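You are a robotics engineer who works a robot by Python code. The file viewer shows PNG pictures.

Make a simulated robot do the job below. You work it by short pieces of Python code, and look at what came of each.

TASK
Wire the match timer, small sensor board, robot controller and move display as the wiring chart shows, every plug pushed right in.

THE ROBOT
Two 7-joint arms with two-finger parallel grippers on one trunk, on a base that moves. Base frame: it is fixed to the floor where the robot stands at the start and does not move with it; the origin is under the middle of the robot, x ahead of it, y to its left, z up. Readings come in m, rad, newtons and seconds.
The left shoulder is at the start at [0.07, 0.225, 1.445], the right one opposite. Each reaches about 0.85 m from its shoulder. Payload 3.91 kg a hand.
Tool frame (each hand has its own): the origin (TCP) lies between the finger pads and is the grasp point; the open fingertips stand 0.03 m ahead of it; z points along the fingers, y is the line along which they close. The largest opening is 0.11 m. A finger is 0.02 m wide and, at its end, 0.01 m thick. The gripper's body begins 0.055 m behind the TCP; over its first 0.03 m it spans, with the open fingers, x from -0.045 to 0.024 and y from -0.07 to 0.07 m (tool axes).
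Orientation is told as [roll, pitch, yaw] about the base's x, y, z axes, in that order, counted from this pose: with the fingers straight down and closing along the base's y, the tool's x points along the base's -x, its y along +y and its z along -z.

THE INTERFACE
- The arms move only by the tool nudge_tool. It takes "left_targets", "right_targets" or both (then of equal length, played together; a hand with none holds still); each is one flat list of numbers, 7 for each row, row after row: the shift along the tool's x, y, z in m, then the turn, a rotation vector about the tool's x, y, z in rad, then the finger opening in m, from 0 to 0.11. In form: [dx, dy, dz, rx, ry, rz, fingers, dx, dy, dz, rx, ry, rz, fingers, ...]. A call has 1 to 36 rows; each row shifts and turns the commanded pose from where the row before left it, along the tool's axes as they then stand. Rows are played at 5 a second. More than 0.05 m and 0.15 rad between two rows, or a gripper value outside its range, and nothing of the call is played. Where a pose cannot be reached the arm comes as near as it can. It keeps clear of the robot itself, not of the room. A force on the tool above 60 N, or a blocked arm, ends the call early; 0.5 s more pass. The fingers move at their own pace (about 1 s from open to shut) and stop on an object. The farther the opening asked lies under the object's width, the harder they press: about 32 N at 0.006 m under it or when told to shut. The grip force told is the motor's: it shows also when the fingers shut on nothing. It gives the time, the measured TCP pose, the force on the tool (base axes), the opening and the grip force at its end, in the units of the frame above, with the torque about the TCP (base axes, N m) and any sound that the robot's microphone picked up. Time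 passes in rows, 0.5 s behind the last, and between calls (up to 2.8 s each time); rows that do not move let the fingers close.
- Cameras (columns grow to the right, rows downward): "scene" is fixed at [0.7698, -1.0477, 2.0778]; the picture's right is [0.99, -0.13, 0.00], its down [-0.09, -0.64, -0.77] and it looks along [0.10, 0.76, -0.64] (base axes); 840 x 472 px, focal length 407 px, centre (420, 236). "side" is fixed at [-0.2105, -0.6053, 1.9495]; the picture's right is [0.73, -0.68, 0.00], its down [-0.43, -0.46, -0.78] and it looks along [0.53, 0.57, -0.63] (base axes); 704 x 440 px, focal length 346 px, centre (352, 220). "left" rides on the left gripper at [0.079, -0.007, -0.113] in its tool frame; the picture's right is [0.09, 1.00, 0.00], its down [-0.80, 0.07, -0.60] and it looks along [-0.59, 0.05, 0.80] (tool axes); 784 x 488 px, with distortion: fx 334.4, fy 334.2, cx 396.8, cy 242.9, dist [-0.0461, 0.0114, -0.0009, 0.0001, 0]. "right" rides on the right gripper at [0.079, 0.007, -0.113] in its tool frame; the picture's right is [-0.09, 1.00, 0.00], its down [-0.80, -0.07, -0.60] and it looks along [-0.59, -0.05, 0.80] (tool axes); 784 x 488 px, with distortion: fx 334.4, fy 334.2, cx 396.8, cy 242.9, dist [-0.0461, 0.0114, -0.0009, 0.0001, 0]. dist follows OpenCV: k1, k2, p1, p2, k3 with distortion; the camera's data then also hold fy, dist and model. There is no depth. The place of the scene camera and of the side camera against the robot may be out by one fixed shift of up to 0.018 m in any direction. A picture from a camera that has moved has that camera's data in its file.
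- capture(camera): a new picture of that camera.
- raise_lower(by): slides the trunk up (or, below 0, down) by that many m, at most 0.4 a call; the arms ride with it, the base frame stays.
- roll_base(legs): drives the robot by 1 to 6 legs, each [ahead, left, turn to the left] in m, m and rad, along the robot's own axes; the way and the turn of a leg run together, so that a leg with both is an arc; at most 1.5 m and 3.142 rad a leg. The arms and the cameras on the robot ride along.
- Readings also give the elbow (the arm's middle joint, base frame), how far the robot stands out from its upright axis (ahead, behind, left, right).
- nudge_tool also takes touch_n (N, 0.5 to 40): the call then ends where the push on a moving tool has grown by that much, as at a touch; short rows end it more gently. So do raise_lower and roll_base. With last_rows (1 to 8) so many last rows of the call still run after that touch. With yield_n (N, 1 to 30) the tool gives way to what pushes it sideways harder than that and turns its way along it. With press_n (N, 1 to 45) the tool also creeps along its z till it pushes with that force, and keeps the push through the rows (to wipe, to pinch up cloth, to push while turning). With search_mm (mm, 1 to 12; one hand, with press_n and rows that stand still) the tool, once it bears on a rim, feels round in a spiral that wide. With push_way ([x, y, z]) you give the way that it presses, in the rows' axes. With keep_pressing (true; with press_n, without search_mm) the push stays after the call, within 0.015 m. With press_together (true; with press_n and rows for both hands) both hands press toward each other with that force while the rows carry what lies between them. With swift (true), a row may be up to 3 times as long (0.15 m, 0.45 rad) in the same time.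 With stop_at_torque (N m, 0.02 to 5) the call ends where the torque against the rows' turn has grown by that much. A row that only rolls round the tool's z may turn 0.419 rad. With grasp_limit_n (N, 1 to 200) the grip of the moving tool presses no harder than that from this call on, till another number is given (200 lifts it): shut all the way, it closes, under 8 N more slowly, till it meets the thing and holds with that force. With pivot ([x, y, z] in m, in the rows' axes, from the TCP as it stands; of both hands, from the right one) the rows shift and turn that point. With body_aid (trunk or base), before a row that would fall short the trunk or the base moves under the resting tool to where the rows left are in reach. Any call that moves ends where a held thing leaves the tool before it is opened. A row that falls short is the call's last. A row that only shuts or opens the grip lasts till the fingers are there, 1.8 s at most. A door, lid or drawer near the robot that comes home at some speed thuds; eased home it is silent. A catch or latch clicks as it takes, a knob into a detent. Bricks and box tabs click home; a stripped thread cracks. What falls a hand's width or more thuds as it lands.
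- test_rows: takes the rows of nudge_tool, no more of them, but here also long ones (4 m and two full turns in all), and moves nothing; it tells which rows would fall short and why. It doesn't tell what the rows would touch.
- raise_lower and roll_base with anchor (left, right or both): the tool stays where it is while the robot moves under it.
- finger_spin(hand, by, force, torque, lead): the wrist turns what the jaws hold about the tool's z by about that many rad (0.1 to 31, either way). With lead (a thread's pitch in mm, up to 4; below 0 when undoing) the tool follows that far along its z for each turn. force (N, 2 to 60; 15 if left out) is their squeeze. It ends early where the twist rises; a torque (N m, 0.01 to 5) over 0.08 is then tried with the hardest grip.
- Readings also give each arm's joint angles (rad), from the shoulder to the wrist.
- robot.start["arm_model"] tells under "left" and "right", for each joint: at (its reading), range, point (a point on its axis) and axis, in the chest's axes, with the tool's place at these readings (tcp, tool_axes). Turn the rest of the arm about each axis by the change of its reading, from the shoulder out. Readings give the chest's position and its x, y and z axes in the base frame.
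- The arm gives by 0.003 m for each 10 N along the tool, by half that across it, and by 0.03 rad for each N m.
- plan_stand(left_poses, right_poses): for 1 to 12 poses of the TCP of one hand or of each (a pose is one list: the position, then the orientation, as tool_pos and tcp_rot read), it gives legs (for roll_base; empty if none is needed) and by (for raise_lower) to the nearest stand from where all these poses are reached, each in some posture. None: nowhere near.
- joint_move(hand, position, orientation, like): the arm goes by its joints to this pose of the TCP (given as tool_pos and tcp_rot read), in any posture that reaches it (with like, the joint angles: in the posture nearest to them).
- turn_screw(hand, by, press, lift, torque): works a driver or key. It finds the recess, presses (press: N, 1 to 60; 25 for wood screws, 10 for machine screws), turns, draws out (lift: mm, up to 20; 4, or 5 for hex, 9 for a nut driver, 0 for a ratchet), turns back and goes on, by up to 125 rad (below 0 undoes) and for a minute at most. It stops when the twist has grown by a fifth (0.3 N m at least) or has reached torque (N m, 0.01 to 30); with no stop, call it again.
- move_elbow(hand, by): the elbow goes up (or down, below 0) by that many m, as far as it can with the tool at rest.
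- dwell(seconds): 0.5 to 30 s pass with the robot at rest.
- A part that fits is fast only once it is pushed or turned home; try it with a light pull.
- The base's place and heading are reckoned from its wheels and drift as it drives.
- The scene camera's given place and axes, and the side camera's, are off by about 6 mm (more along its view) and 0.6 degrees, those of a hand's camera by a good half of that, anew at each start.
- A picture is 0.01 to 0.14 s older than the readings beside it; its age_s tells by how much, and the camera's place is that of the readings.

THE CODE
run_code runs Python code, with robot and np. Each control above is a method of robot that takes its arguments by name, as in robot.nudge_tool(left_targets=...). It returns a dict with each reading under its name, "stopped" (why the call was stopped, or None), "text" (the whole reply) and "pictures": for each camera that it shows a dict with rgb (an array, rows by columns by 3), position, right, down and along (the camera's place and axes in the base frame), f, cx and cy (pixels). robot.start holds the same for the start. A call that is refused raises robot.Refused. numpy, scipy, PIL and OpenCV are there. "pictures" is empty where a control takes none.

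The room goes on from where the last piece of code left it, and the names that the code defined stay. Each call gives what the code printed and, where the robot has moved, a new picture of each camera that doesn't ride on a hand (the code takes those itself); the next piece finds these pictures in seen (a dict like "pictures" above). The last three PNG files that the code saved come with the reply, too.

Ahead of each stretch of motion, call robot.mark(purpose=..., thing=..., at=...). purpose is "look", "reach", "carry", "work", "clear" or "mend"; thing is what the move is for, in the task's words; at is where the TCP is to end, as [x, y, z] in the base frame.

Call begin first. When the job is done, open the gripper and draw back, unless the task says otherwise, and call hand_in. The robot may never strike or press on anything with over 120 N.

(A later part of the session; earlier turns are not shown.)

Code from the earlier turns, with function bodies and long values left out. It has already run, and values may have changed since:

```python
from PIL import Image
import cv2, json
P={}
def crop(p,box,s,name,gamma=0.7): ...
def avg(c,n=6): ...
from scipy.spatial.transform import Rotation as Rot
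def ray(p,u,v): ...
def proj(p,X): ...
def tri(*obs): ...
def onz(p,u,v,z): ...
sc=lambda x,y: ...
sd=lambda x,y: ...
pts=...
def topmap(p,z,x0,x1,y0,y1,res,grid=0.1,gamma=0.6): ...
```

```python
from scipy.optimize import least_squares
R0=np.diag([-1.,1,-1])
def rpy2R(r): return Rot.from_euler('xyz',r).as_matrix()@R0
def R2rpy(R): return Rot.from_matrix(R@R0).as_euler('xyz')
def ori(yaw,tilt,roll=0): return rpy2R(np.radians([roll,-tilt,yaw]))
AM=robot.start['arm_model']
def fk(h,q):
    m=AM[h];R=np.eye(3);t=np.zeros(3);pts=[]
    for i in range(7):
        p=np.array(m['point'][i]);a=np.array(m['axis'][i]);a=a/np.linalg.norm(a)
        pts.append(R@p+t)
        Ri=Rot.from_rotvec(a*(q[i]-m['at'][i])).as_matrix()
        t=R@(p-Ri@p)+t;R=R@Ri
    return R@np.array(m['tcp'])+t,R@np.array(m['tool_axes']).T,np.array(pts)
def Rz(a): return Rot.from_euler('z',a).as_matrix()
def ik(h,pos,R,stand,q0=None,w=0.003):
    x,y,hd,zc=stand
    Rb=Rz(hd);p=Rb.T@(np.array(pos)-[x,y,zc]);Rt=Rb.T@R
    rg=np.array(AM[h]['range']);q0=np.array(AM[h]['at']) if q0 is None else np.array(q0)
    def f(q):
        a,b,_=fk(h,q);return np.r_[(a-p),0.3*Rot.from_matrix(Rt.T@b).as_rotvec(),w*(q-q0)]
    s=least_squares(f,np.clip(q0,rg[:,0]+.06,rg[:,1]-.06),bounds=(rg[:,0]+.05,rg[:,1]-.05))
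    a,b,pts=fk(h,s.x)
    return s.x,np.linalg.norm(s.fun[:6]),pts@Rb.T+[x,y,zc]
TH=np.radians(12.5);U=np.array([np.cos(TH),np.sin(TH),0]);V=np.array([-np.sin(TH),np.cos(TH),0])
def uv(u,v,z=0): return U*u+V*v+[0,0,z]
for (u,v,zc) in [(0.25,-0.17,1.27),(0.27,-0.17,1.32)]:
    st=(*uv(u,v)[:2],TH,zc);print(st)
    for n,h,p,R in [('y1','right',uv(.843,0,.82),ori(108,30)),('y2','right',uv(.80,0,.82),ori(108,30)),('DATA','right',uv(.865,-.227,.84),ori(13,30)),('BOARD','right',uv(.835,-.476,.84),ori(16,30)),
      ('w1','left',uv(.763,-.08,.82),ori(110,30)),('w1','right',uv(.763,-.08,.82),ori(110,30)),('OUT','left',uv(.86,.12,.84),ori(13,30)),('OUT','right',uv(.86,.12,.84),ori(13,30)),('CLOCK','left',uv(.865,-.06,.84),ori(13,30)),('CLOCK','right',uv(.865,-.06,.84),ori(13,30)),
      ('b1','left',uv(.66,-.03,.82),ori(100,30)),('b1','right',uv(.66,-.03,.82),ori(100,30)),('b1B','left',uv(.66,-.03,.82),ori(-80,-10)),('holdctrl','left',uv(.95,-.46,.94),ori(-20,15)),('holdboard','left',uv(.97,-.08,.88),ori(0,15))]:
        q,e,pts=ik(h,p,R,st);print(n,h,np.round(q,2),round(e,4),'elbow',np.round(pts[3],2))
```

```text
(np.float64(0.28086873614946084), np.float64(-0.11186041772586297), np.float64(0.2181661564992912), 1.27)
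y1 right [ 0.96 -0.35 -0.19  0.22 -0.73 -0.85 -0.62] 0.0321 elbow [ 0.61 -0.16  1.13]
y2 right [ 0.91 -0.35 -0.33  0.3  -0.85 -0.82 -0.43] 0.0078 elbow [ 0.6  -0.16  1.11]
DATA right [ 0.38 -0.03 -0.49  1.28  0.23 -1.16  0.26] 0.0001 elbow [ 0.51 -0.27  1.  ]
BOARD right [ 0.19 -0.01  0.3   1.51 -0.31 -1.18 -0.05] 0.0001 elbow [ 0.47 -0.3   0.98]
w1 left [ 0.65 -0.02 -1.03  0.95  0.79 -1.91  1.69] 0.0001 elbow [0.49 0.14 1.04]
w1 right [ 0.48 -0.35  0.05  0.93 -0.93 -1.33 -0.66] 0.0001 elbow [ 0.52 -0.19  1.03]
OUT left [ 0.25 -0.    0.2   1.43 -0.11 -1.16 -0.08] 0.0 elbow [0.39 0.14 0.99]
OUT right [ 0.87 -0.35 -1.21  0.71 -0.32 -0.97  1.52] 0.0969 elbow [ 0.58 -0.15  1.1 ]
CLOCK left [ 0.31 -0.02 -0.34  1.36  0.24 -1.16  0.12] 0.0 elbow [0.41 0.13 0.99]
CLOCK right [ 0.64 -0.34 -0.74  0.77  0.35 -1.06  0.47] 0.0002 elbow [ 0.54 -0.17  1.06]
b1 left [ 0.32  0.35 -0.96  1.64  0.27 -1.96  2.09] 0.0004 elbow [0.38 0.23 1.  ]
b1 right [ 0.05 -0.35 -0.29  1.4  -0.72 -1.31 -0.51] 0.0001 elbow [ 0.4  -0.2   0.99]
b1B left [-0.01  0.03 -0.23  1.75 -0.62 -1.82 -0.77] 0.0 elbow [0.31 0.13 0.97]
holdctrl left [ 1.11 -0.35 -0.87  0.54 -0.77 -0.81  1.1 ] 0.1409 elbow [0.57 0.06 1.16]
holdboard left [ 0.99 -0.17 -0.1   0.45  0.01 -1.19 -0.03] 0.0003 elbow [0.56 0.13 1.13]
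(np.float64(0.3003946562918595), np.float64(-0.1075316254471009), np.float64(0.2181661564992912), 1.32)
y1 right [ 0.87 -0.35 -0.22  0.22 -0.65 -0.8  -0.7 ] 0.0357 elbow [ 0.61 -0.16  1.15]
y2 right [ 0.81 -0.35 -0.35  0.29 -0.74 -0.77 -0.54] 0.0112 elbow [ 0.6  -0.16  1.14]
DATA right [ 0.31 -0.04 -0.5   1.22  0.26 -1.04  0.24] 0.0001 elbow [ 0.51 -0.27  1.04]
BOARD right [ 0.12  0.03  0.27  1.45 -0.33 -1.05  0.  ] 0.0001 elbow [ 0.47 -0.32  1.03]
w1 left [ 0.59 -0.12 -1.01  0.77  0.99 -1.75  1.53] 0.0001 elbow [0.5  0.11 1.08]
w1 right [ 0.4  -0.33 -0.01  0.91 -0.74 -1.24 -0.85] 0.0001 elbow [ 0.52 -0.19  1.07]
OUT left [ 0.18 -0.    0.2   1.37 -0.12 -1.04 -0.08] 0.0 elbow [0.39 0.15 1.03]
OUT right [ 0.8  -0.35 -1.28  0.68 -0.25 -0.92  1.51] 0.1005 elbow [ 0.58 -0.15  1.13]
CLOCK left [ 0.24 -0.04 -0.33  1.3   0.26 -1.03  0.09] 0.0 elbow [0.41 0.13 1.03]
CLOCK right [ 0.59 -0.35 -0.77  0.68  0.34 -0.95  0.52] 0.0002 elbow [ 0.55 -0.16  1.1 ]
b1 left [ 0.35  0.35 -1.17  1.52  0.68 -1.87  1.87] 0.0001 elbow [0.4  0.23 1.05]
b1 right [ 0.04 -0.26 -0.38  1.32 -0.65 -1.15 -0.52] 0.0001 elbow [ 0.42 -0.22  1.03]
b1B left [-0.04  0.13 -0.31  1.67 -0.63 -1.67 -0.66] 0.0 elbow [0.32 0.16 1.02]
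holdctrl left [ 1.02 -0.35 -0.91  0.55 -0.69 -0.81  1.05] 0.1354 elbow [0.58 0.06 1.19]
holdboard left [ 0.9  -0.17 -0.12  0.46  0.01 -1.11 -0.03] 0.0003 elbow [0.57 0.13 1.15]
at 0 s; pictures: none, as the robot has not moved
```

```python
for (u,v,zc) in [(0.30,-0.08,1.275)]:
    st=(*uv(u,v)[:2],TH,zc);print(st)
    for n,h,p,R in [('y1','right',uv(.843,0,.82),ori(108,30)),('y2','right',uv(.80,0,.82),ori(108,30)),('DATA','right',uv(.865,-.227,.84),ori(13,30)),('BOARD','right',uv(.835,-.476,.84),ori(16,30)),
      ('w1','left',uv(.763,-.08,.82),ori(110,30)),('w1','right',uv(.763,-.08,.82),ori(110,30)),('OUT','left',uv(.86,.12,.84),ori(13,30)),('OUT','right',uv(.86,.12,.84),ori(13,30)),('CLOCK','left',uv(.865,-.06,.84),ori(13,30)),('CLOCK','right',uv(.865,-.06,.84),ori(13,30)),
      ('b1','left',uv(.66,-.03,.82),ori(100,30)),('b1','right',uv(.66,-.03,.82),ori(100,30)),('b1B','left',uv(.66,-.03,.82),ori(-80,-10)),('holdctrl','left',uv(.95,-.40,.94),ori(-40,30)),('holdboard','left',uv(.97,-.08,.88),ori(0,15))]:
        q,e,pts=ik(h,p,R,st);print(n,h,np.round(q,2),round(e,4),'elbow',np.round(pts[3],2))
from scipy.spatial.transform import Slerp
from scipy.interpolate import PchipInterpolator
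S=dict(robot.start)
def upd(r):
    global S
    S.update({k:v for k,v in r.items() if k not in('pictures',)});return r
def pose(h): return np.array(S[h+'_tool_pos']),rpy2R(S[h+'_tcp_rot'])
def path(h,wps,v=0.035,w=0.12,n=None,start=None,ease=True):
    """wps: list of (pos,R,opening). smooth path -> list of (pos,R,opening) samples"""
    p0,Rr=pose(h) if start is None else start[:2]
    g0=min(S[h+'_opening'],0.11) if start is None else start[2]
    if start is None and GRIP[h] is not None: g0=GRIP[h]
    ps=[p0]+[np.array(x[0],float) for x in wps];Rs=[Rr]+[x[1] for x in wps];gs=[g0]+[x[2] for x in wps]
    d=[max(np.linalg.norm(ps[i+1]-ps[i])/v,Rot.from_matrix(Rs[i].T@Rs[i+1]).magnitude()/w,1e-3) for i in range(len(wps))]
    s=np.r_[0,np.cumsum(d)]
    pi=PchipInterpolator(s,np.array(ps)) if len(ps)>2 else (lambda t:np.array(ps[0])+np.outer(t/s[-1],ps[1]-ps[0]))
    sl=Slerp(s,Rot.from_matrix(np.array(Rs)))
    N=n or int(np.ceil(s[-1]))+(2 if ease and s[-1]>1.5 else 0)
    while True:
        wt=np.ones(N)
        if ease and N>=4: wt[0]=wt[-1]=0.4;wt[1]=wt[-2]=0.8
        t=np.clip(np.cumsum(wt)/wt.sum()*s[-1],0,s[-1])
        out=list(zip(pi(t),sl(t).as_matrix(),np.interp(t,s,gs)))
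        rr=np.array(torows((p0,Rr),out)).reshape(-1,7)
        if n or (np.linalg.norm(rr[:,:3],axis=1).max()<0.049 and np.linalg.norm(rr[:,3:6],axis=1).max()<0.148): return out
        N+=1
def torows(st,samples):
    p,R=st;rows=[]
    for q,Q,g in samples:
        rows+=list(R.T@(q-p))+list(Rot.from_matrix(R.T@Q).as_rotvec())+[float(np.clip(g,0,0.11))];p,R=q,Q
    return [float(x) for x in rows]
GRIP={'left':0.11,'right':0.11}
def mk(left=None,right=None,**kw):
    d={h:w for h,w in(('left',left),('right',right)) if w}
    sm={h:path(h,w,**kw) for h,w in d.items()}
    N=max(len(x) for x in sm.values())
    if len(d)==2: sm={h:path(h,w,**{**kw,'n':N}) for h,w in d.items()}
    return {h+'_targets':torows(pose(h),sm[h]) for h in d}
def show(r,hs=('left','right')):
    print('t',r.get('t'),'stopped:',r['stopped'])
    for h in hs:
        print(h,np.array(r[h+'_tool_pos']),np.round(np.degrees(r[h+'_tcp_rot']),2),'F',r[h+'_wrist_force'],'T',r[h+'_torque'],'op',r[h+'_opening'],r[h+'_grip_force'],'q',r[h+'_joint angles'],'el',r[h+'_elbow'])
    known=('t:','left_','right_','trunk','robot x','stands','chest')
    for l in r['text'].split('\n'):
        if not l.startswith(known): print('  >',l)
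def send(a,**kw):
    r=upd(robot.nudge_tool(**a,**kw))
    for k in a: GRIP[k.split('_')[0]]=a[k][-1]
    show(r,[k.split('_')[0] for k in a]);return r
def test(a):
    r=robot.test_rows(**a);print(len(list(a.values())[0])//7,'rows;',r['text']);return r
def leg_to(x,y,hd):
    x0,y0,h0=S['robot x, y, heading'];d=Rz(h0)[:2,:2].T@np.array([x-x0,y-y0]);t=hd-h0
    M=np.eye(2) if abs(t)<1e-6 else np.array([[np.sin(t),np.cos(t)-1],[1-np.cos(t),np.sin(t)]])/t
    return [float(k) for k in np.r_[np.linalg.solve(M,d),t]]
print(leg_to(*uv(.30,-.08)[:2],TH))
LOG=[]
def snap(c,tag='',n=3):
    rs=[robot.capture(camera=c) for i in range(n)]
    p=dict(rs[-1]['pictures'][c]);p['rgb']=np.mean([r['pictures'][c]['rgb'].astype(float) for r in rs],0).round().astype(np.uint8)
    p['cam']=c;p['tag']=tag;p['base']=list(S['robot x, y, heading'])
    if c in('left','right'): p['pose']=pose(c)
    LOG.append(p);print('pic',len(LOG)-1,c,tag);return p
r=robot.capture(camera='left');print(r.keys());print(r['text'])
```

```text
(np.float64(0.3102039712510282), np.float64(-0.013171796388163806), np.float64(0.2181661564992912), 1.275)
y1 right [ 0.55 -0.35  0.1   0.83 -0.74 -1.31 -0.84] 0.0001 elbow [ 0.56 -0.08  1.05]
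y2 right [ 0.4  -0.35  0.05  1.03 -0.95 -1.35 -0.64] 0.0001 elbow [ 0.53 -0.09  1.02]
DATA right [ 0.12  0.07 -0.29  1.59  0.12 -1.19  0.18] 0.0 elbow [ 0.48 -0.22  0.98]
BOARD right [ 0.19 -0.05  0.66  1.55 -0.58 -1.22 -0.15] 0.0001 elbow [ 0.49 -0.2   0.98]
w1 left [ 0.63 -0.19 -1.15  0.89  0.81 -1.96  1.84] 0.0001 elbow [0.52 0.19 1.05]
w1 right [ 0.32 -0.35  0.31  1.18 -1.42 -1.49 -0.46] 0.007 elbow [ 0.51 -0.1   1.01]
OUT left [ 0.07  0.02 -0.1   1.63  0.08 -1.18  0.03] 0.0 elbow [0.37 0.23 0.98]
OUT right [ 0.8  -0.35 -1.16  0.71 -0.27 -1.11  1.42] 0.0113 elbow [ 0.6  -0.06  1.09]
CLOCK left [ 0.29 -0.02 -0.66  1.39  0.45 -1.19  0.23] 0.0001 elbow [0.43 0.22 0.99]
CLOCK right [ 0.36 -0.05 -0.76  1.31  0.4  -1.2   0.36] 0.0001 elbow [ 0.54 -0.16  1.  ]
b1 left [ 0.27  0.18 -1.02  1.59  0.01 -1.96  2.45] 0.0185 elbow [0.41 0.28 0.99]
b1 right [-0.16 -0.35 -0.05  1.66 -1.17 -1.39 -0.37] 0.0002 elbow [ 0.38 -0.12  0.99]
b1B left [-0.03  0.03 -0.52  1.76 -0.56 -1.84 -0.55] 0.0 elbow [0.34 0.22 0.97]
holdctrl left [ 1.17 -0.35 -1.23  0.58 -0.73 -0.43  1.11] 0.0932 elbow [0.6  0.16 1.17]
holdboard left [ 0.8  -0.27 -0.28  0.71  0.08 -1.29  0.09] 0.0001 elbow [0.56 0.19 1.09]
[0.30732395610828345, -0.049564857527246674, 0.2161661564992912]
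dict_keys(['stopped', 'text', 'taken', 'pictures'])
taken
at 0 s; pictures: none, as the robot has not moved
```

```python
P['left']=snap('left','start');P['right']=snap('right','start')
robot.mark(purpose='reach',thing='yellow lead',at=[0.80,0.17,0.82])
r=upd(robot.roll_base(legs=[leg_to(*uv(.30,-.08)[:2],TH)]));show(r);print(r['robot x, y, heading'])
r=upd(robot.raise_lower(by=-0.17,anchor='both'));show(r);print(r['chest position'],r['chest axes'],r['robot x, y, heading'])
a=snap('left','S1');b=snap('right','S1')
crop(a,(0,0,784,488),1.5,'a.png',0.8);crop(b,(0,0,784,488),1.5,'b.png',0.8)
```

```text
pic 0 left start
pic 1 right start
t 3.1 stopped: None
left [0.7412 0.3434 0.9726] [ 0.    0.06 13.01] F [-0.2, 0.3, 0.3] T [0.0, -0.01, -0.01] op 0.11 0.1 q [0.164, 0.009, 0.066, 1.496, -0.028, -1.658, -0.038] el [0.3955, 0.2412, 1.1522]
right [ 0.7453 -0.0923  0.973 ] [ 0.    0.11 12.89] F [0.8, 0.0, 0.1] T [0.03, 0.02, -0.06] op 0.1102 0.0 q [-0.136, 0.023, -0.157, 1.817, 0.016, -1.677, 0.141] el [0.4084, -0.2282, 1.1462]
[0.3083, -0.0142, 0.228]
t 3.6 stopped: None
left [0.7414 0.3433 0.9724] [ 0.    0.06 13.01] F [-0.1, 0.9, -0.5] T [-0.03, 0.0, -0.01] op 0.11 0.0 q [0.166, 0.009, 0.066, 1.492, -0.028, -1.658, -0.038] el [0.3955, 0.2412, 1.1522]
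right [ 0.7455 -0.0924  0.9729] [ 0.    0.11 12.89] F [0.5, -0.3, -0.1] T [0.01, -0.02, -0.01] op 0.1102 0.0 q [-0.134, 0.023, -0.157, 1.815, 0.016, -1.677, 0.141] el [0.4084, -0.2282, 1.1462]
  > right hand out of reach, approached as far as the arm can: row 1
[0.3129, -0.013, 1.4443] [[0.9749, 0.2228, -0.0033], [-0.2228, 0.9749, -0.0002], [0.0032, 0.0009, 1.0]] [0.3082, -0.0142, 0.228]
pic 2 left S1
pic 3 right S1
at 4 s; pictures: scene, side, a.png, b.png
```

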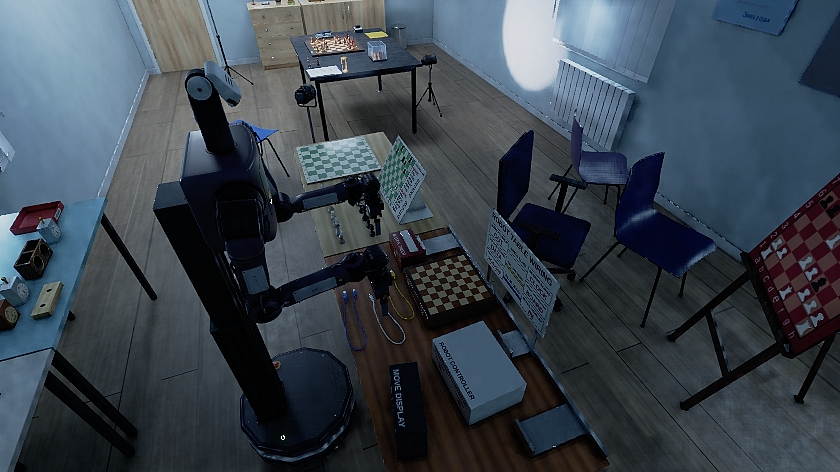

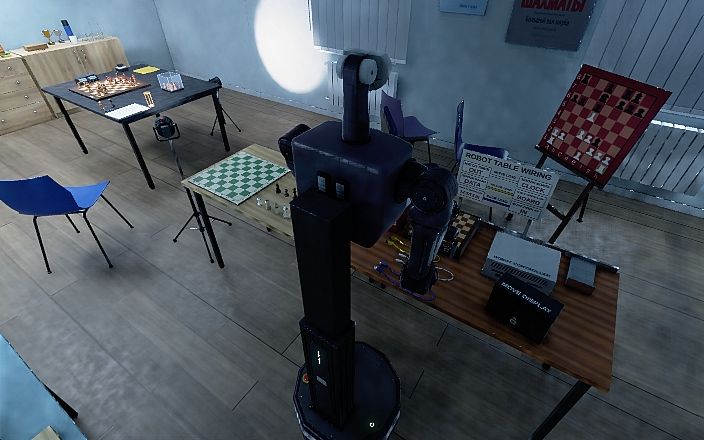

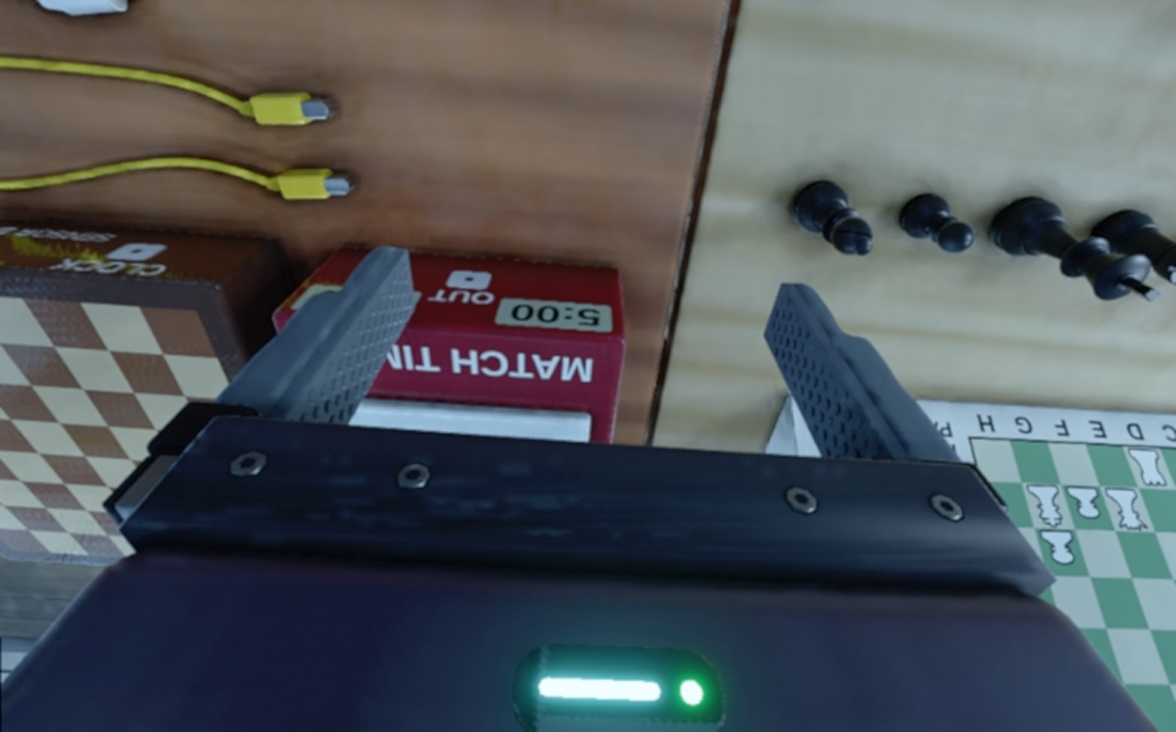

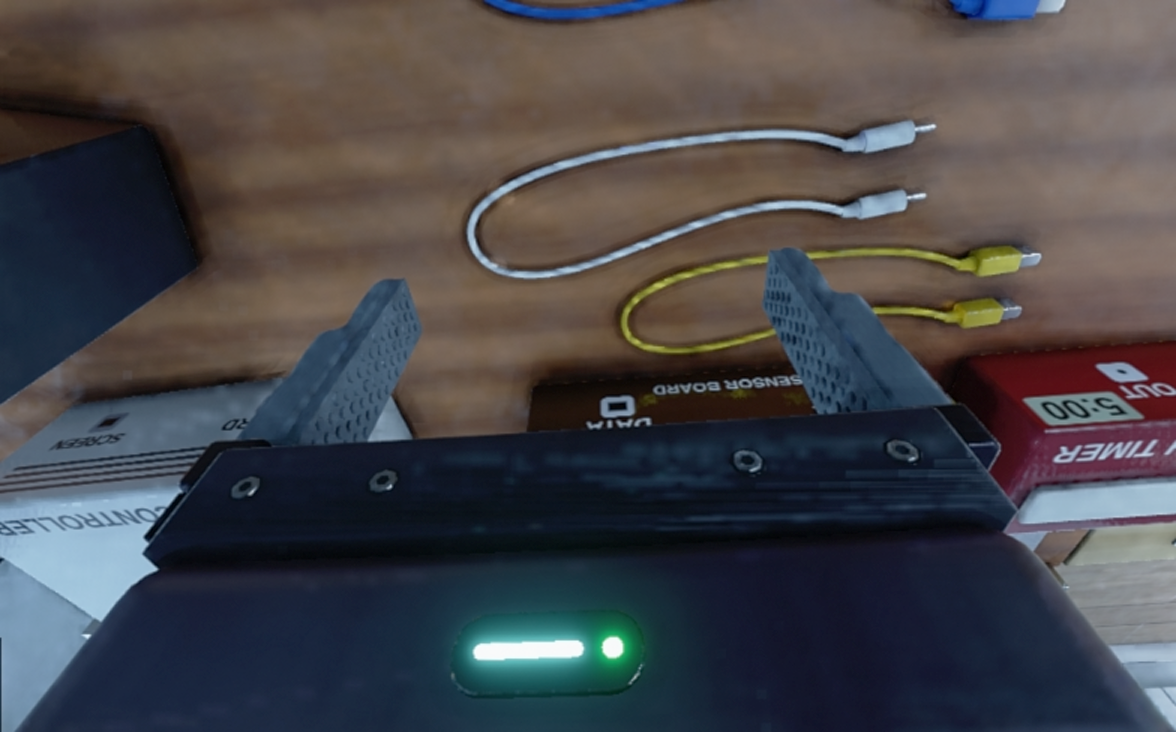

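```python
def tiles(items,name,gamma=0.8,cols=2,flip=False):
    ims=[]
    for p,box,s in items:
        x0,y0,x1,y1=box
        im=p['rgb'] if isinstance(p,dict) else p
        a=cv2.resize(im[y0:y1,x0:x1],None,fx=s,fy=s,interpolation=cv2.INTER_CUBIC)
        a=(255*(a/255.)**gamma).astype(np.uint8).copy()
        step=10 if s>=6 else 20
        for x in range((x0//step+1)*step,x1,step):
            c=int((x-x0+0.5)*s);cv2.line(a,(c,0),(c,6),(0,255,0),1);cv2.putText(a,str(x),(c-12,18),0,0.4,(0,255,0),1)
        for y in range((y0//step+1)*step,y1,step):
            c=int((y-y0+0.5)*s);cv2.line(a,(0,c),(6,c),(0,255,0),1);cv2.putText(a,str(y),(8,c+4),0,0.4,(0,255,0),1)
        ims.append(a)
    H=max(a.shape[0] for a in ims);W=max(a.shape[1] for a in ims)
    cols=min(cols,len(ims));rows=(len(ims)+cols-1)//cols
    out=np.zeros((H*rows,W*cols,3),np.uint8)
    for i,a in enumerate(ims): out[i//cols*H:i//cols*H+a.shape[0],i%cols*W:i%cols*W+a.shape[1]]=a
    Image.fromarray(out).save(name)
L,Rr=LOG[2],LOG[3]
tiles([(L,(150,50,250,145),10)],'a.png')
tiles([(Rr,(620,150,720,230),10)],'b.png')
tiles([(Rr,(385,250,445,295),10),(Rr,(40,260,100,305),10),(L,(60,150,120,195),10),(L,(283,168,343,213),10)],'c.png')
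```

```text
at 4 s; pictures: a.png, b.png, c.png
```

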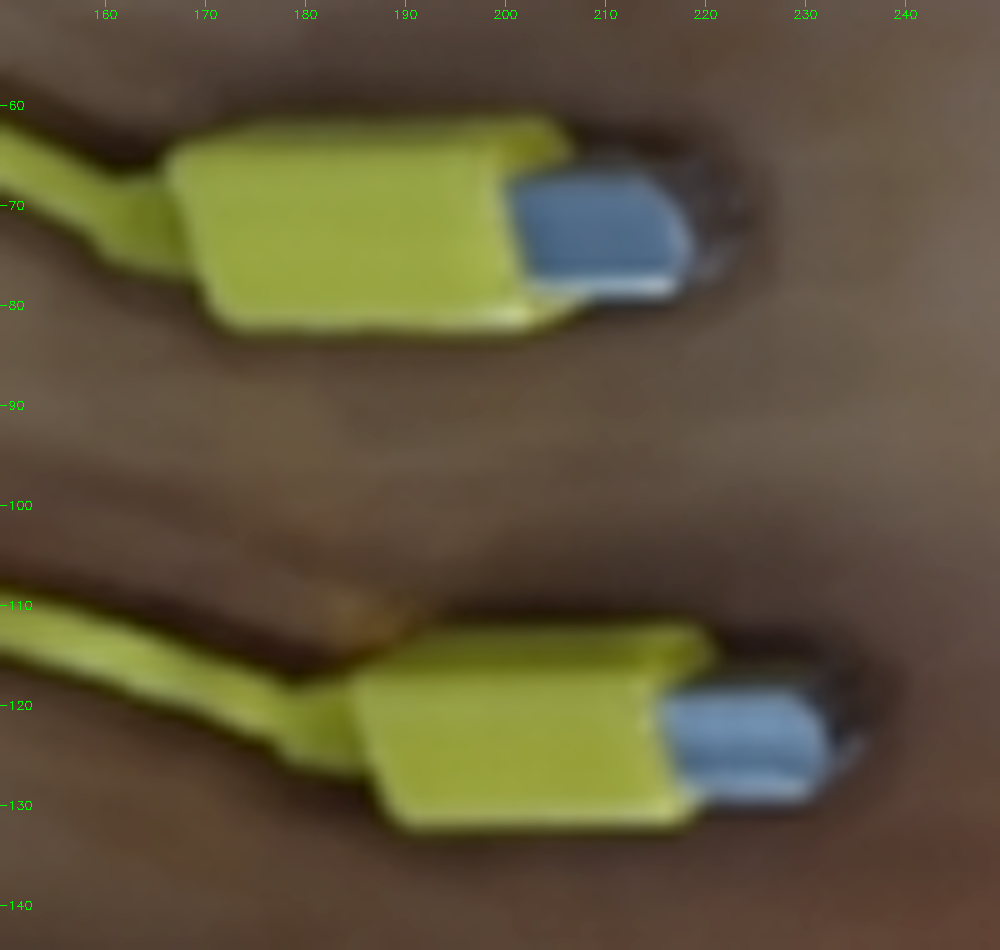

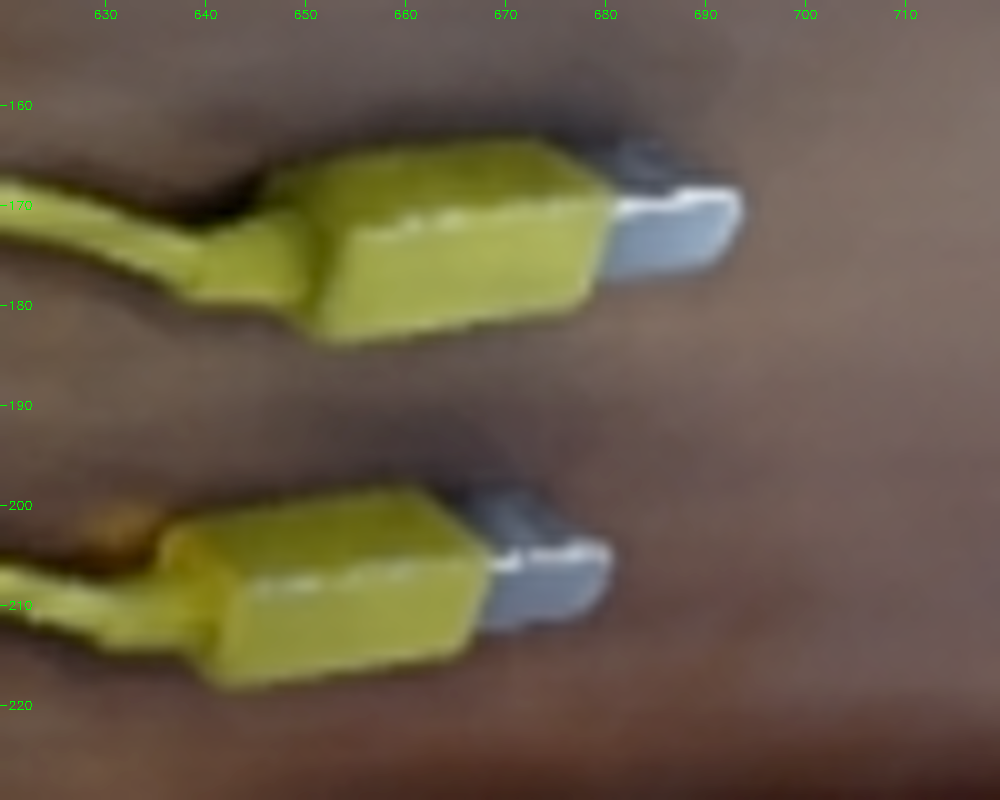

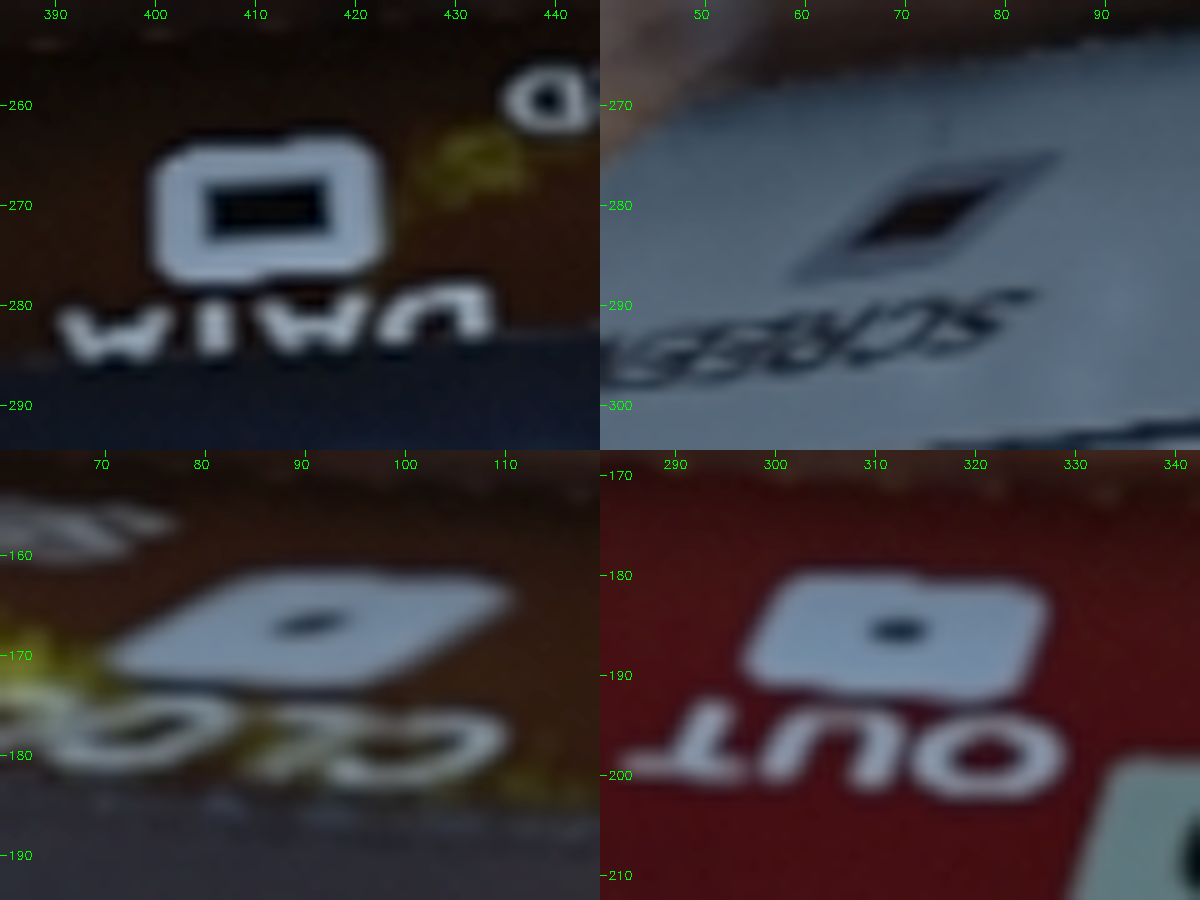

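```python
tiles([(Rr,(720,225,780,270),10),(Rr,(555,70,635,155),7)],'a.png')
for n,a,b in [('yA top front near',(199.5,64.5),(680.5,168.8)),('yA top front far',(202.5,81.5),(678,180)),('yA top back near',(166.5,65.5),(654,173)),('yA top back far',(171,82),(651,183.5)),
 ('yB top front near',(214.5,117),(668.3,205)),('yB top front far',(218,131.5),(666,214.5)),('yB top back near',(185,117.5),(644,208.5)),('yB top back far',(189,132),(641,218)),
 ('yA tip top',(217,72.5),(692.7,172.3)),('yB tip top',(231,123.7),(679.7,207.5)),('yA bot front near',(205,61.5),(673,163.5)),('yB bot front near',(220,112),(660,198.3)),('OUT',(312.3,185.6),(748.5,248.2))]:
    X,e=tri((L,*a),(Rr,*b));print(n,X,np.round(e[0],4))
```

```text
yA top front near [0.7532 0.182  0.7965] 0.0016
yA top front far [0.7642 0.1852 0.7984] 0.0009
yA top back near [0.7608 0.1575 0.7981] 0.0012
yA top back far [0.7717 0.1606 0.7986] 0.0007
yB top front near [0.7914 0.1941 0.7969] 0.0012
yB top front far [0.8023 0.1977 0.798 ] 0.0006
yB top back near [0.7985 0.1701 0.798 ] 0.0009
yB top back far [0.8099 0.1733 0.7984] 0.0004
yA tip top [0.7547 0.1958 0.7971] 0.0014
yB tip top [0.7927 0.208  0.7969] 0.0009
yA bot front near [0.7526 0.1815 0.786 ] 0.0015
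yB bot front near [0.7909 0.1933 0.7841] 0.0011
OUT [0.8167 0.2876 0.8204] 0.0008
at 4 s; pictures: a.png
```

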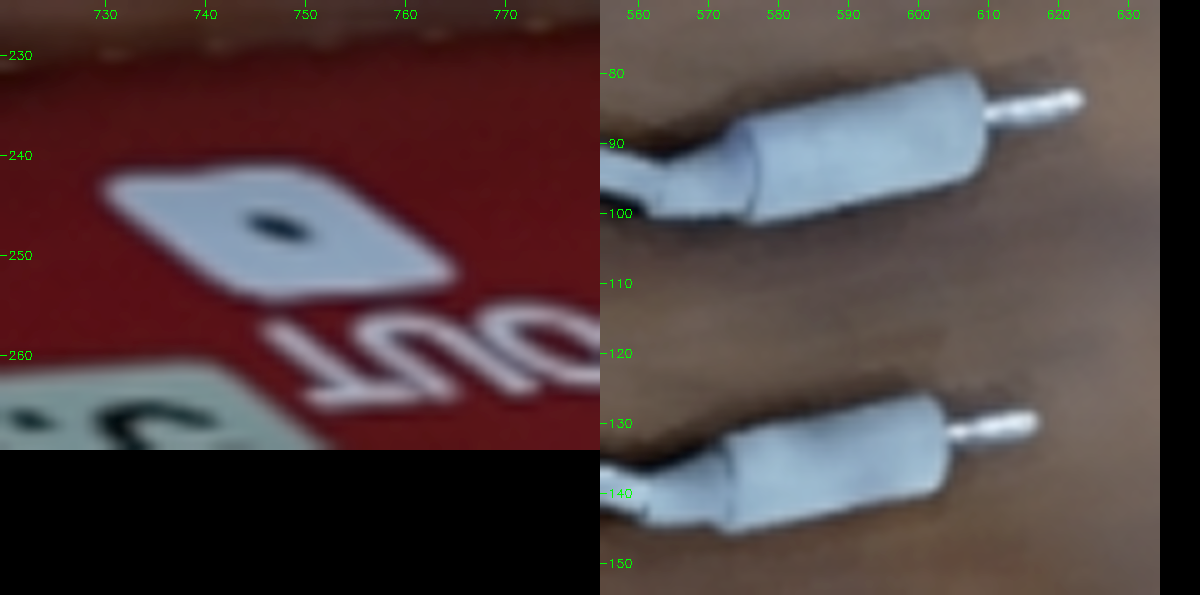

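```python
ZT=0.785
def onplane(p,u,v,X0,n):
    o,d=ray(p,u,v);return o+d*((np.array(X0)-o)@n)/(d@n)
def hd(a): return np.array([np.cos(np.radians(a)),np.sin(np.radians(a)),0])
CL=onz(L,90.6,166.8,0.8204);DA=onz(Rr,411.2,270.3,0.8204);SCR=onz(Rr,72.3,281,0.8204)
print(CL,DA,SCR,np.degrees(np.arctan2(*(CL-DA)[[1,0]]))-90)
for p,X0,a,pts in[(Rr,DA,13,[(405,267.8),(417,267),(417.5,273),(405,273.5),(399.7,264.3),(422.3,263),(423,276.5),(400,277.8)]),(Rr,SCR,16,[(71,278.2),(80.5,277.3),(73.5,283.3),(64,284.7),(70.5,276.5),(86,274.7),(73,285.7),(58,288)]),(L,CL,13,[(87,167.5),(94.5,166),(84,161.7),(111,162.5),(97.5,173),(69.5,171.3)])]:
    for q in pts:
        X=onplane(p,*q,X0,hd(a))-X0;print(np.round([X@hd(a+90)*1000,X[2]*1000],1),end=' ')
    print()
print('pawn',onz(L,545,135,ZT))
print('display',onz(Rr,93,84,ZT+0.155),onz(Rr,133,176,ZT+0.155))
Image.fromarray(topmap(Rr,ZT,0.55,1.05,-0.55,0.35,0.00075,gamma=0.7)).save('a.png')
Image.fromarray(topmap(L,ZT,0.55,1.05,-0.1,0.6,0.00075,gamma=0.7)).save('b.png')
```

```text
[0.8564 0.0993 0.8204] [ 0.8934 -0.0545  0.8204] [ 0.9624 -0.4266  0.8204] 13.52873525117954
[-6.4 -4.7] [ 6.3 -4.7] [6.4 4.9] [-6.6  4.4] [-12.  -11.1] [ 12.3 -10.6] [11.7 10.9] [-11.9  10.5] 
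[-6.7 -5.6] [ 6.1 -5.3] [5.6 4.5] [-6.1  5.2] [-10.5  -9.1] [10.  -9.1] [8.7 8.8] [-9.4 10. ] 
[-1.8  1.8] [ 1.9 -2. ] [-12.5  -8.9] [ 10.2 -11.1] [13.5 10.4] [-9.8 10.9] 
pawn [0.7198 0.4757 0.785 ]
display [ 0.7098 -0.2214  0.94  ] [ 0.7509 -0.2178  0.94  ]
at 4 s; pictures: a.png, b.png
```

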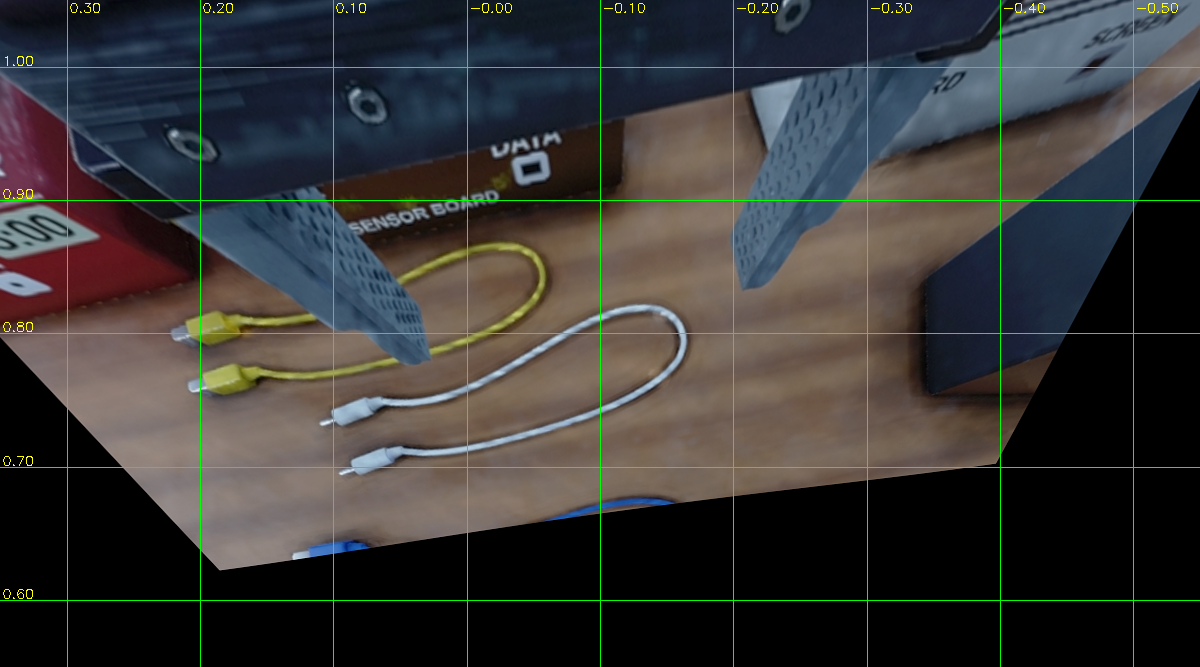

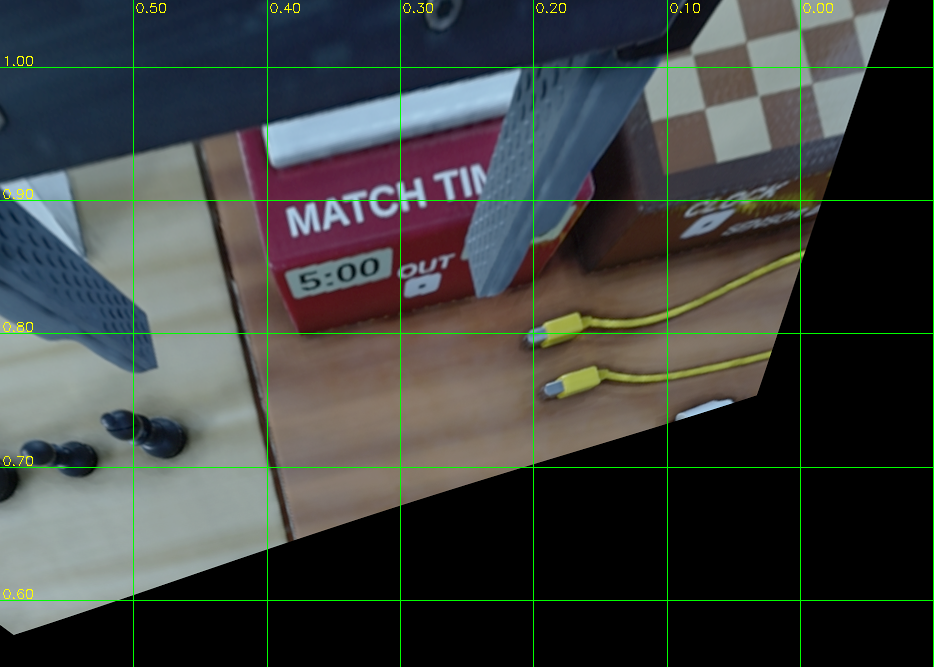

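```python
r=upd(robot.raise_lower(by=-0.12));show(r);print(r['chest position'],r['robot x, y, heading'])
a=snap('left','low');b=snap('right','low')
crop(a,(0,0,784,488),1.5,'a.png',0.8);crop(b,(0,0,784,488),1.5,'b.png',0.8)
tiles([(a,(10,85,150,215),8)],'c.png',0.7)
```

```text
t 5.7 stopped: None
left [0.7411 0.3426 0.8536] [-0.06  0.06 13.01] F [0.3, -0.6, 0.7] T [-0.02, 0.03, -0.01] op 0.11 0.0 q [0.166, 0.007, 0.07, 1.496, -0.038, -1.66, -0.031] el [0.3912, 0.2397, 1.0319]
right [ 0.7443 -0.0918  0.852 ] [ 0.    0.11 12.89] F [0.6, -0.1, 0.6] T [-0.02, -0.02, 0.0] op 0.1102 0.1 q [-0.134, 0.024, -0.161, 1.817, 0.023, -1.679, 0.14] el [0.4061, -0.226, 1.0245]
[0.311, -0.013, 1.3237] [0.3082, -0.0142, 0.228]
pic 4 left low
pic 5 right low
at 6 s; pictures: scene, side, a.png, b.png, c.png
```

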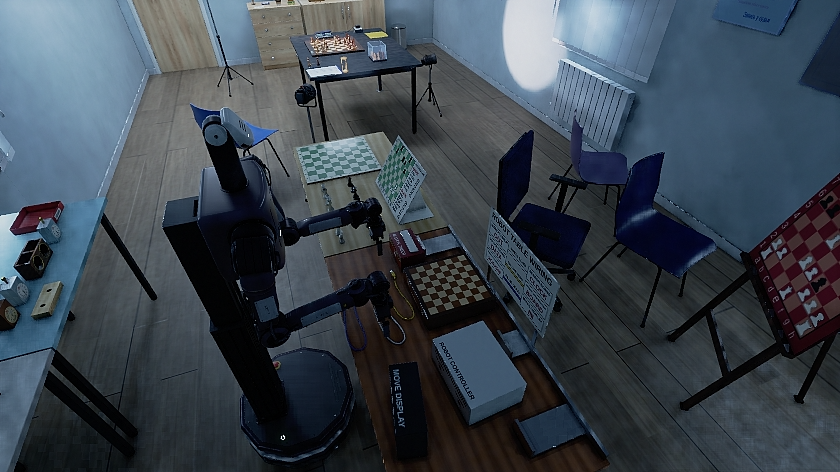

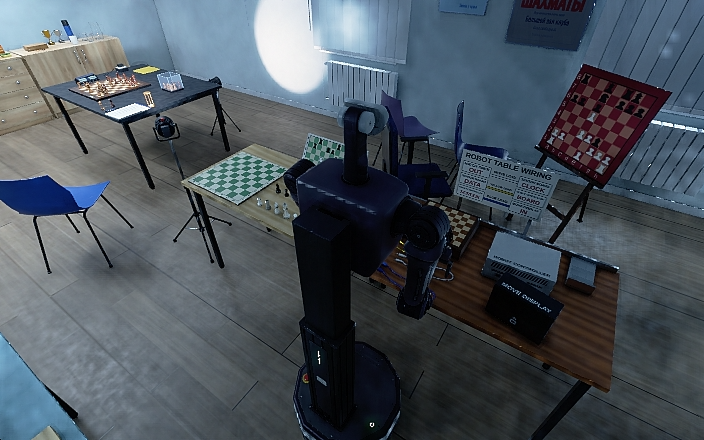

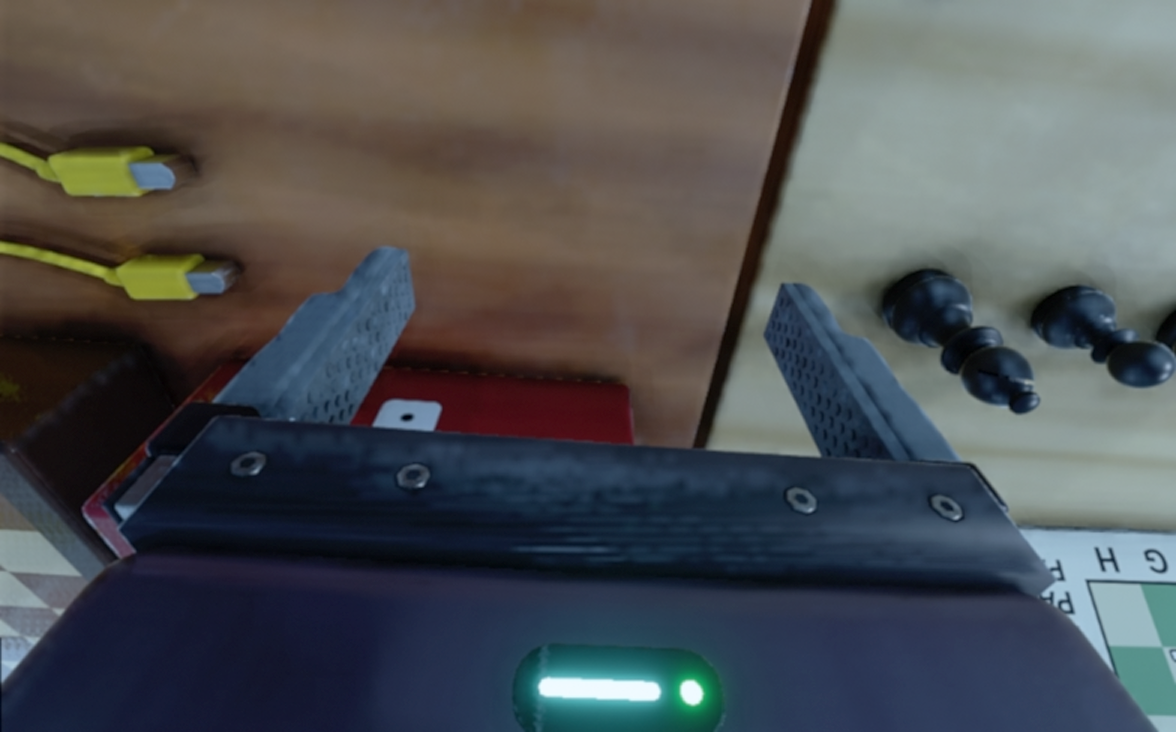

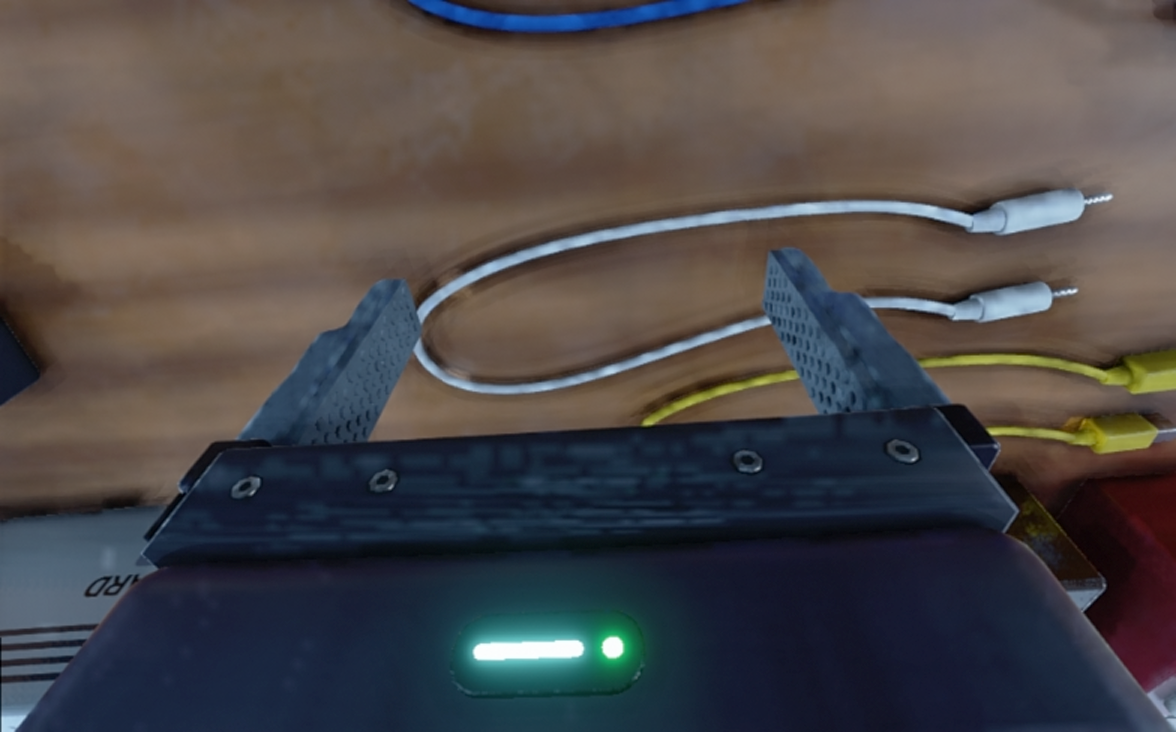

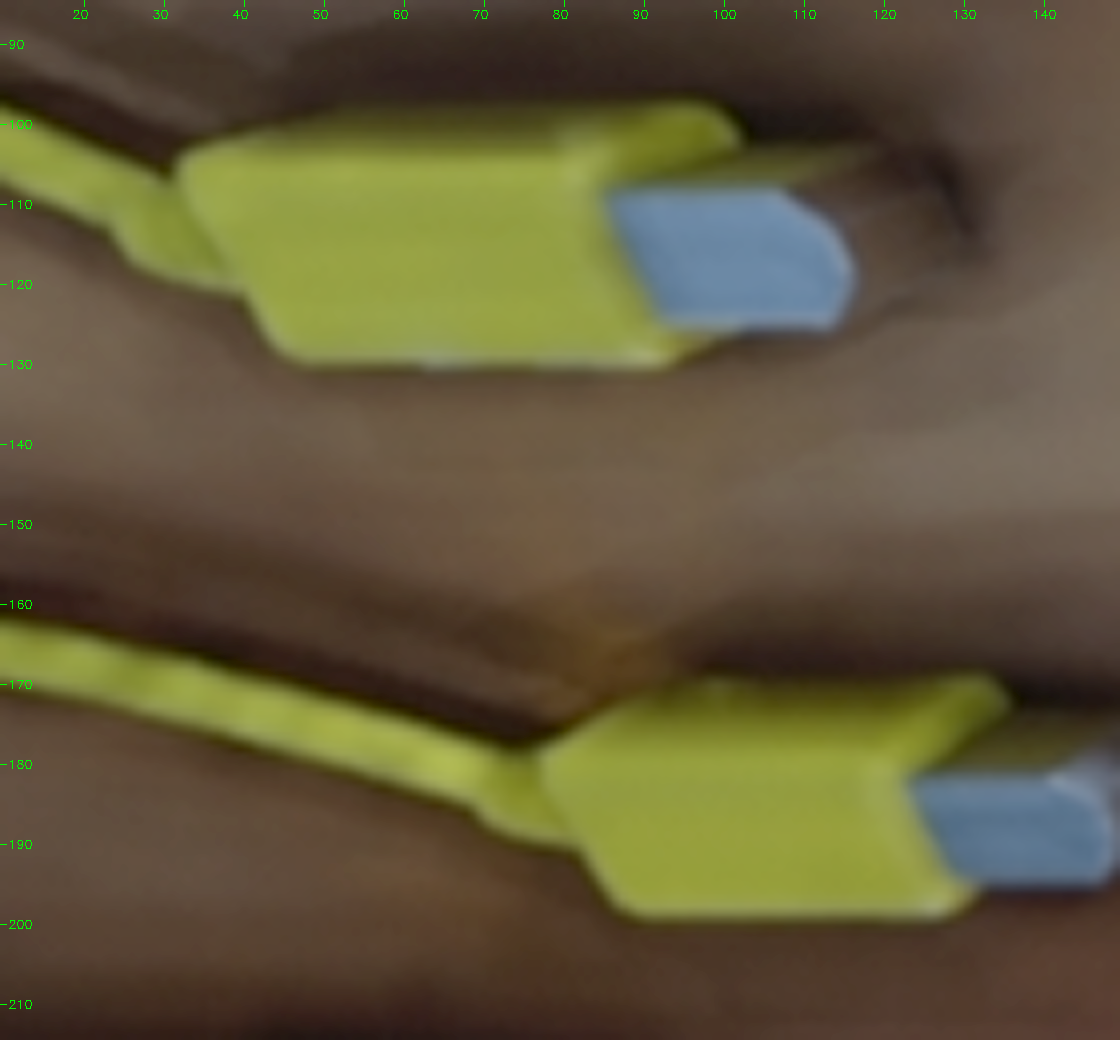

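```python
L2,R2=LOG[4],LOG[5]
for n,o in [('A top front near',[(L,199.5,64.5),(L2,82.5,103.8)]),('A top front far',[(L,202.5,81.5),(L2,92,129.5)]),('A top back near',[(L,166.5,65.5),(L2,32,104.5)]),('A bot front near',[(L,205,61.5),(L2,98,97.5)]),('OUT',[(L,312.3,185.6),(L2,271.3,278)])]:
    print(n,tri(*o))
def boxedges(c,R,x0,x1,w,h):
    Vv=np.array([[x,y,z] for x in(x0,x1) for y in(-w/2,w/2) for z in(-h/2,h/2)])@R.T+c
    return [(Vv[i],Vv[j]) for i in range(8) for j in range(i+1,8) if bin(i^j).count('1')==1]
def overlay(p,box,s,edges,gamma=0.7,col=(255,0,0)):
    x0,y0,x1,y1=box
    a=cv2.resize(p['rgb'][y0:y1,x0:x1],None,fx=s,fy=s,interpolation=cv2.INTER_CUBIC);a=(255*(a/255.)**gamma).astype(np.uint8).copy()
    for e in edges:
        q=(proj(p,np.array(e))-[x0,y0]+0.5)*s
        cv2.line(a,tuple(np.round(q[0]).astype(int).tolist()),tuple(np.round(q[1]).astype(int).tolist()),col,1,cv2.LINE_AA)
    return a
def sheet(ims,name,cols=2):
    H=max(a.shape[0] for a in ims);W=max(a.shape[1] for a in ims);cols=min(cols,len(ims));rows=(len(ims)+cols-1)//cols
    out=np.zeros((H*rows,W*cols,3),np.uint8)
    for i,a in enumerate(ims): out[i//cols*H:i//cols*H+a.shape[0],i%cols*W:i%cols*W+a.shape[1]]=a
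    Image.fromarray(out).save(name)
# measure on planes in L2 for both plugs
for nm,tn,tf,bn,ntn,ntf,nbn,back in [('A',(82.5,103.8),(92,129.5),(98,97.5),(85,108),(92.5,125.3),(100,103.2),(32,104.5)),('B',(120,177.5),(127,198.5),(132.5,169),(122.5,181.3),(128.5,195),(134,174),(77,178.5))]:
    zt=0.7985
    a=onz(L2,*tn,zt);b=onz(L2,*tf,zt);c=onz(L2,*back,zt);ax=(a-c)/np.linalg.norm(a-c)
    print(nm,'len',np.linalg.norm(a-c),'yaw',np.degrees(np.arctan2(ax[1],ax[0])),'w',np.linalg.norm(a-b))
    lat=np.cross(ax,[0,0,1])
    for q in(tf,bn,ntn,ntf,nbn):
        X=onplane(L2,*q,a,ax)-a;print('  ',np.round([X@lat*1e3,X[2]*1e3],1))
tiles([(R2,(700,225,784,310),10)],'a.png',0.6)
tiles([(P['right'] if False else LOG[1],(615,245,670,280),12),(Rr,(625,0,720,25),7),(LOG[0],(190,180,290,290),6)],'b.png',0.7)
```

```text
A top front near (array([0.7514, 0.1833, 0.7983]), [np.float64(0.0004448618876924857), np.float64(0.0004448618876926915)])
A top front far (array([0.7633, 0.1862, 0.7995]), [np.float64(0.00056081392717571), np.float64(0.0005608139271756859)])
A top back near (array([0.7602, 0.1573, 0.7968]), [np.float64(0.0003986904850784594), np.float64(0.0003986904850783339)])
A bot front near (array([0.7516, 0.1819, 0.7858]), [np.float64(0.0006112835614666042), np.float64(0.0006112835614667929)])
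OUT (array([0.8144, 0.2888, 0.823 ]), [np.float64(0.0008648235309530238), np.float64(0.0008648235309530594)])
A len 0.025906710908881626 yaw 107.86394061448183 w 0.012783142440430351
   [12.   2.1]
   [ -0.4 -10.9]
   [ 2.  -0.2]
   [10.3  0.6]
   [  2.3 -10.4]
B len 0.025533840898736275 yaw 108.73509861966086 w 0.013539625011218243
   [11.8  2.7]
   [ -0.1 -11.2]
   [ 2.5 -0.3]
   [10.7  0.6]
   [  2.7 -10.5]
at 6 s; pictures: a.png, b.png
```

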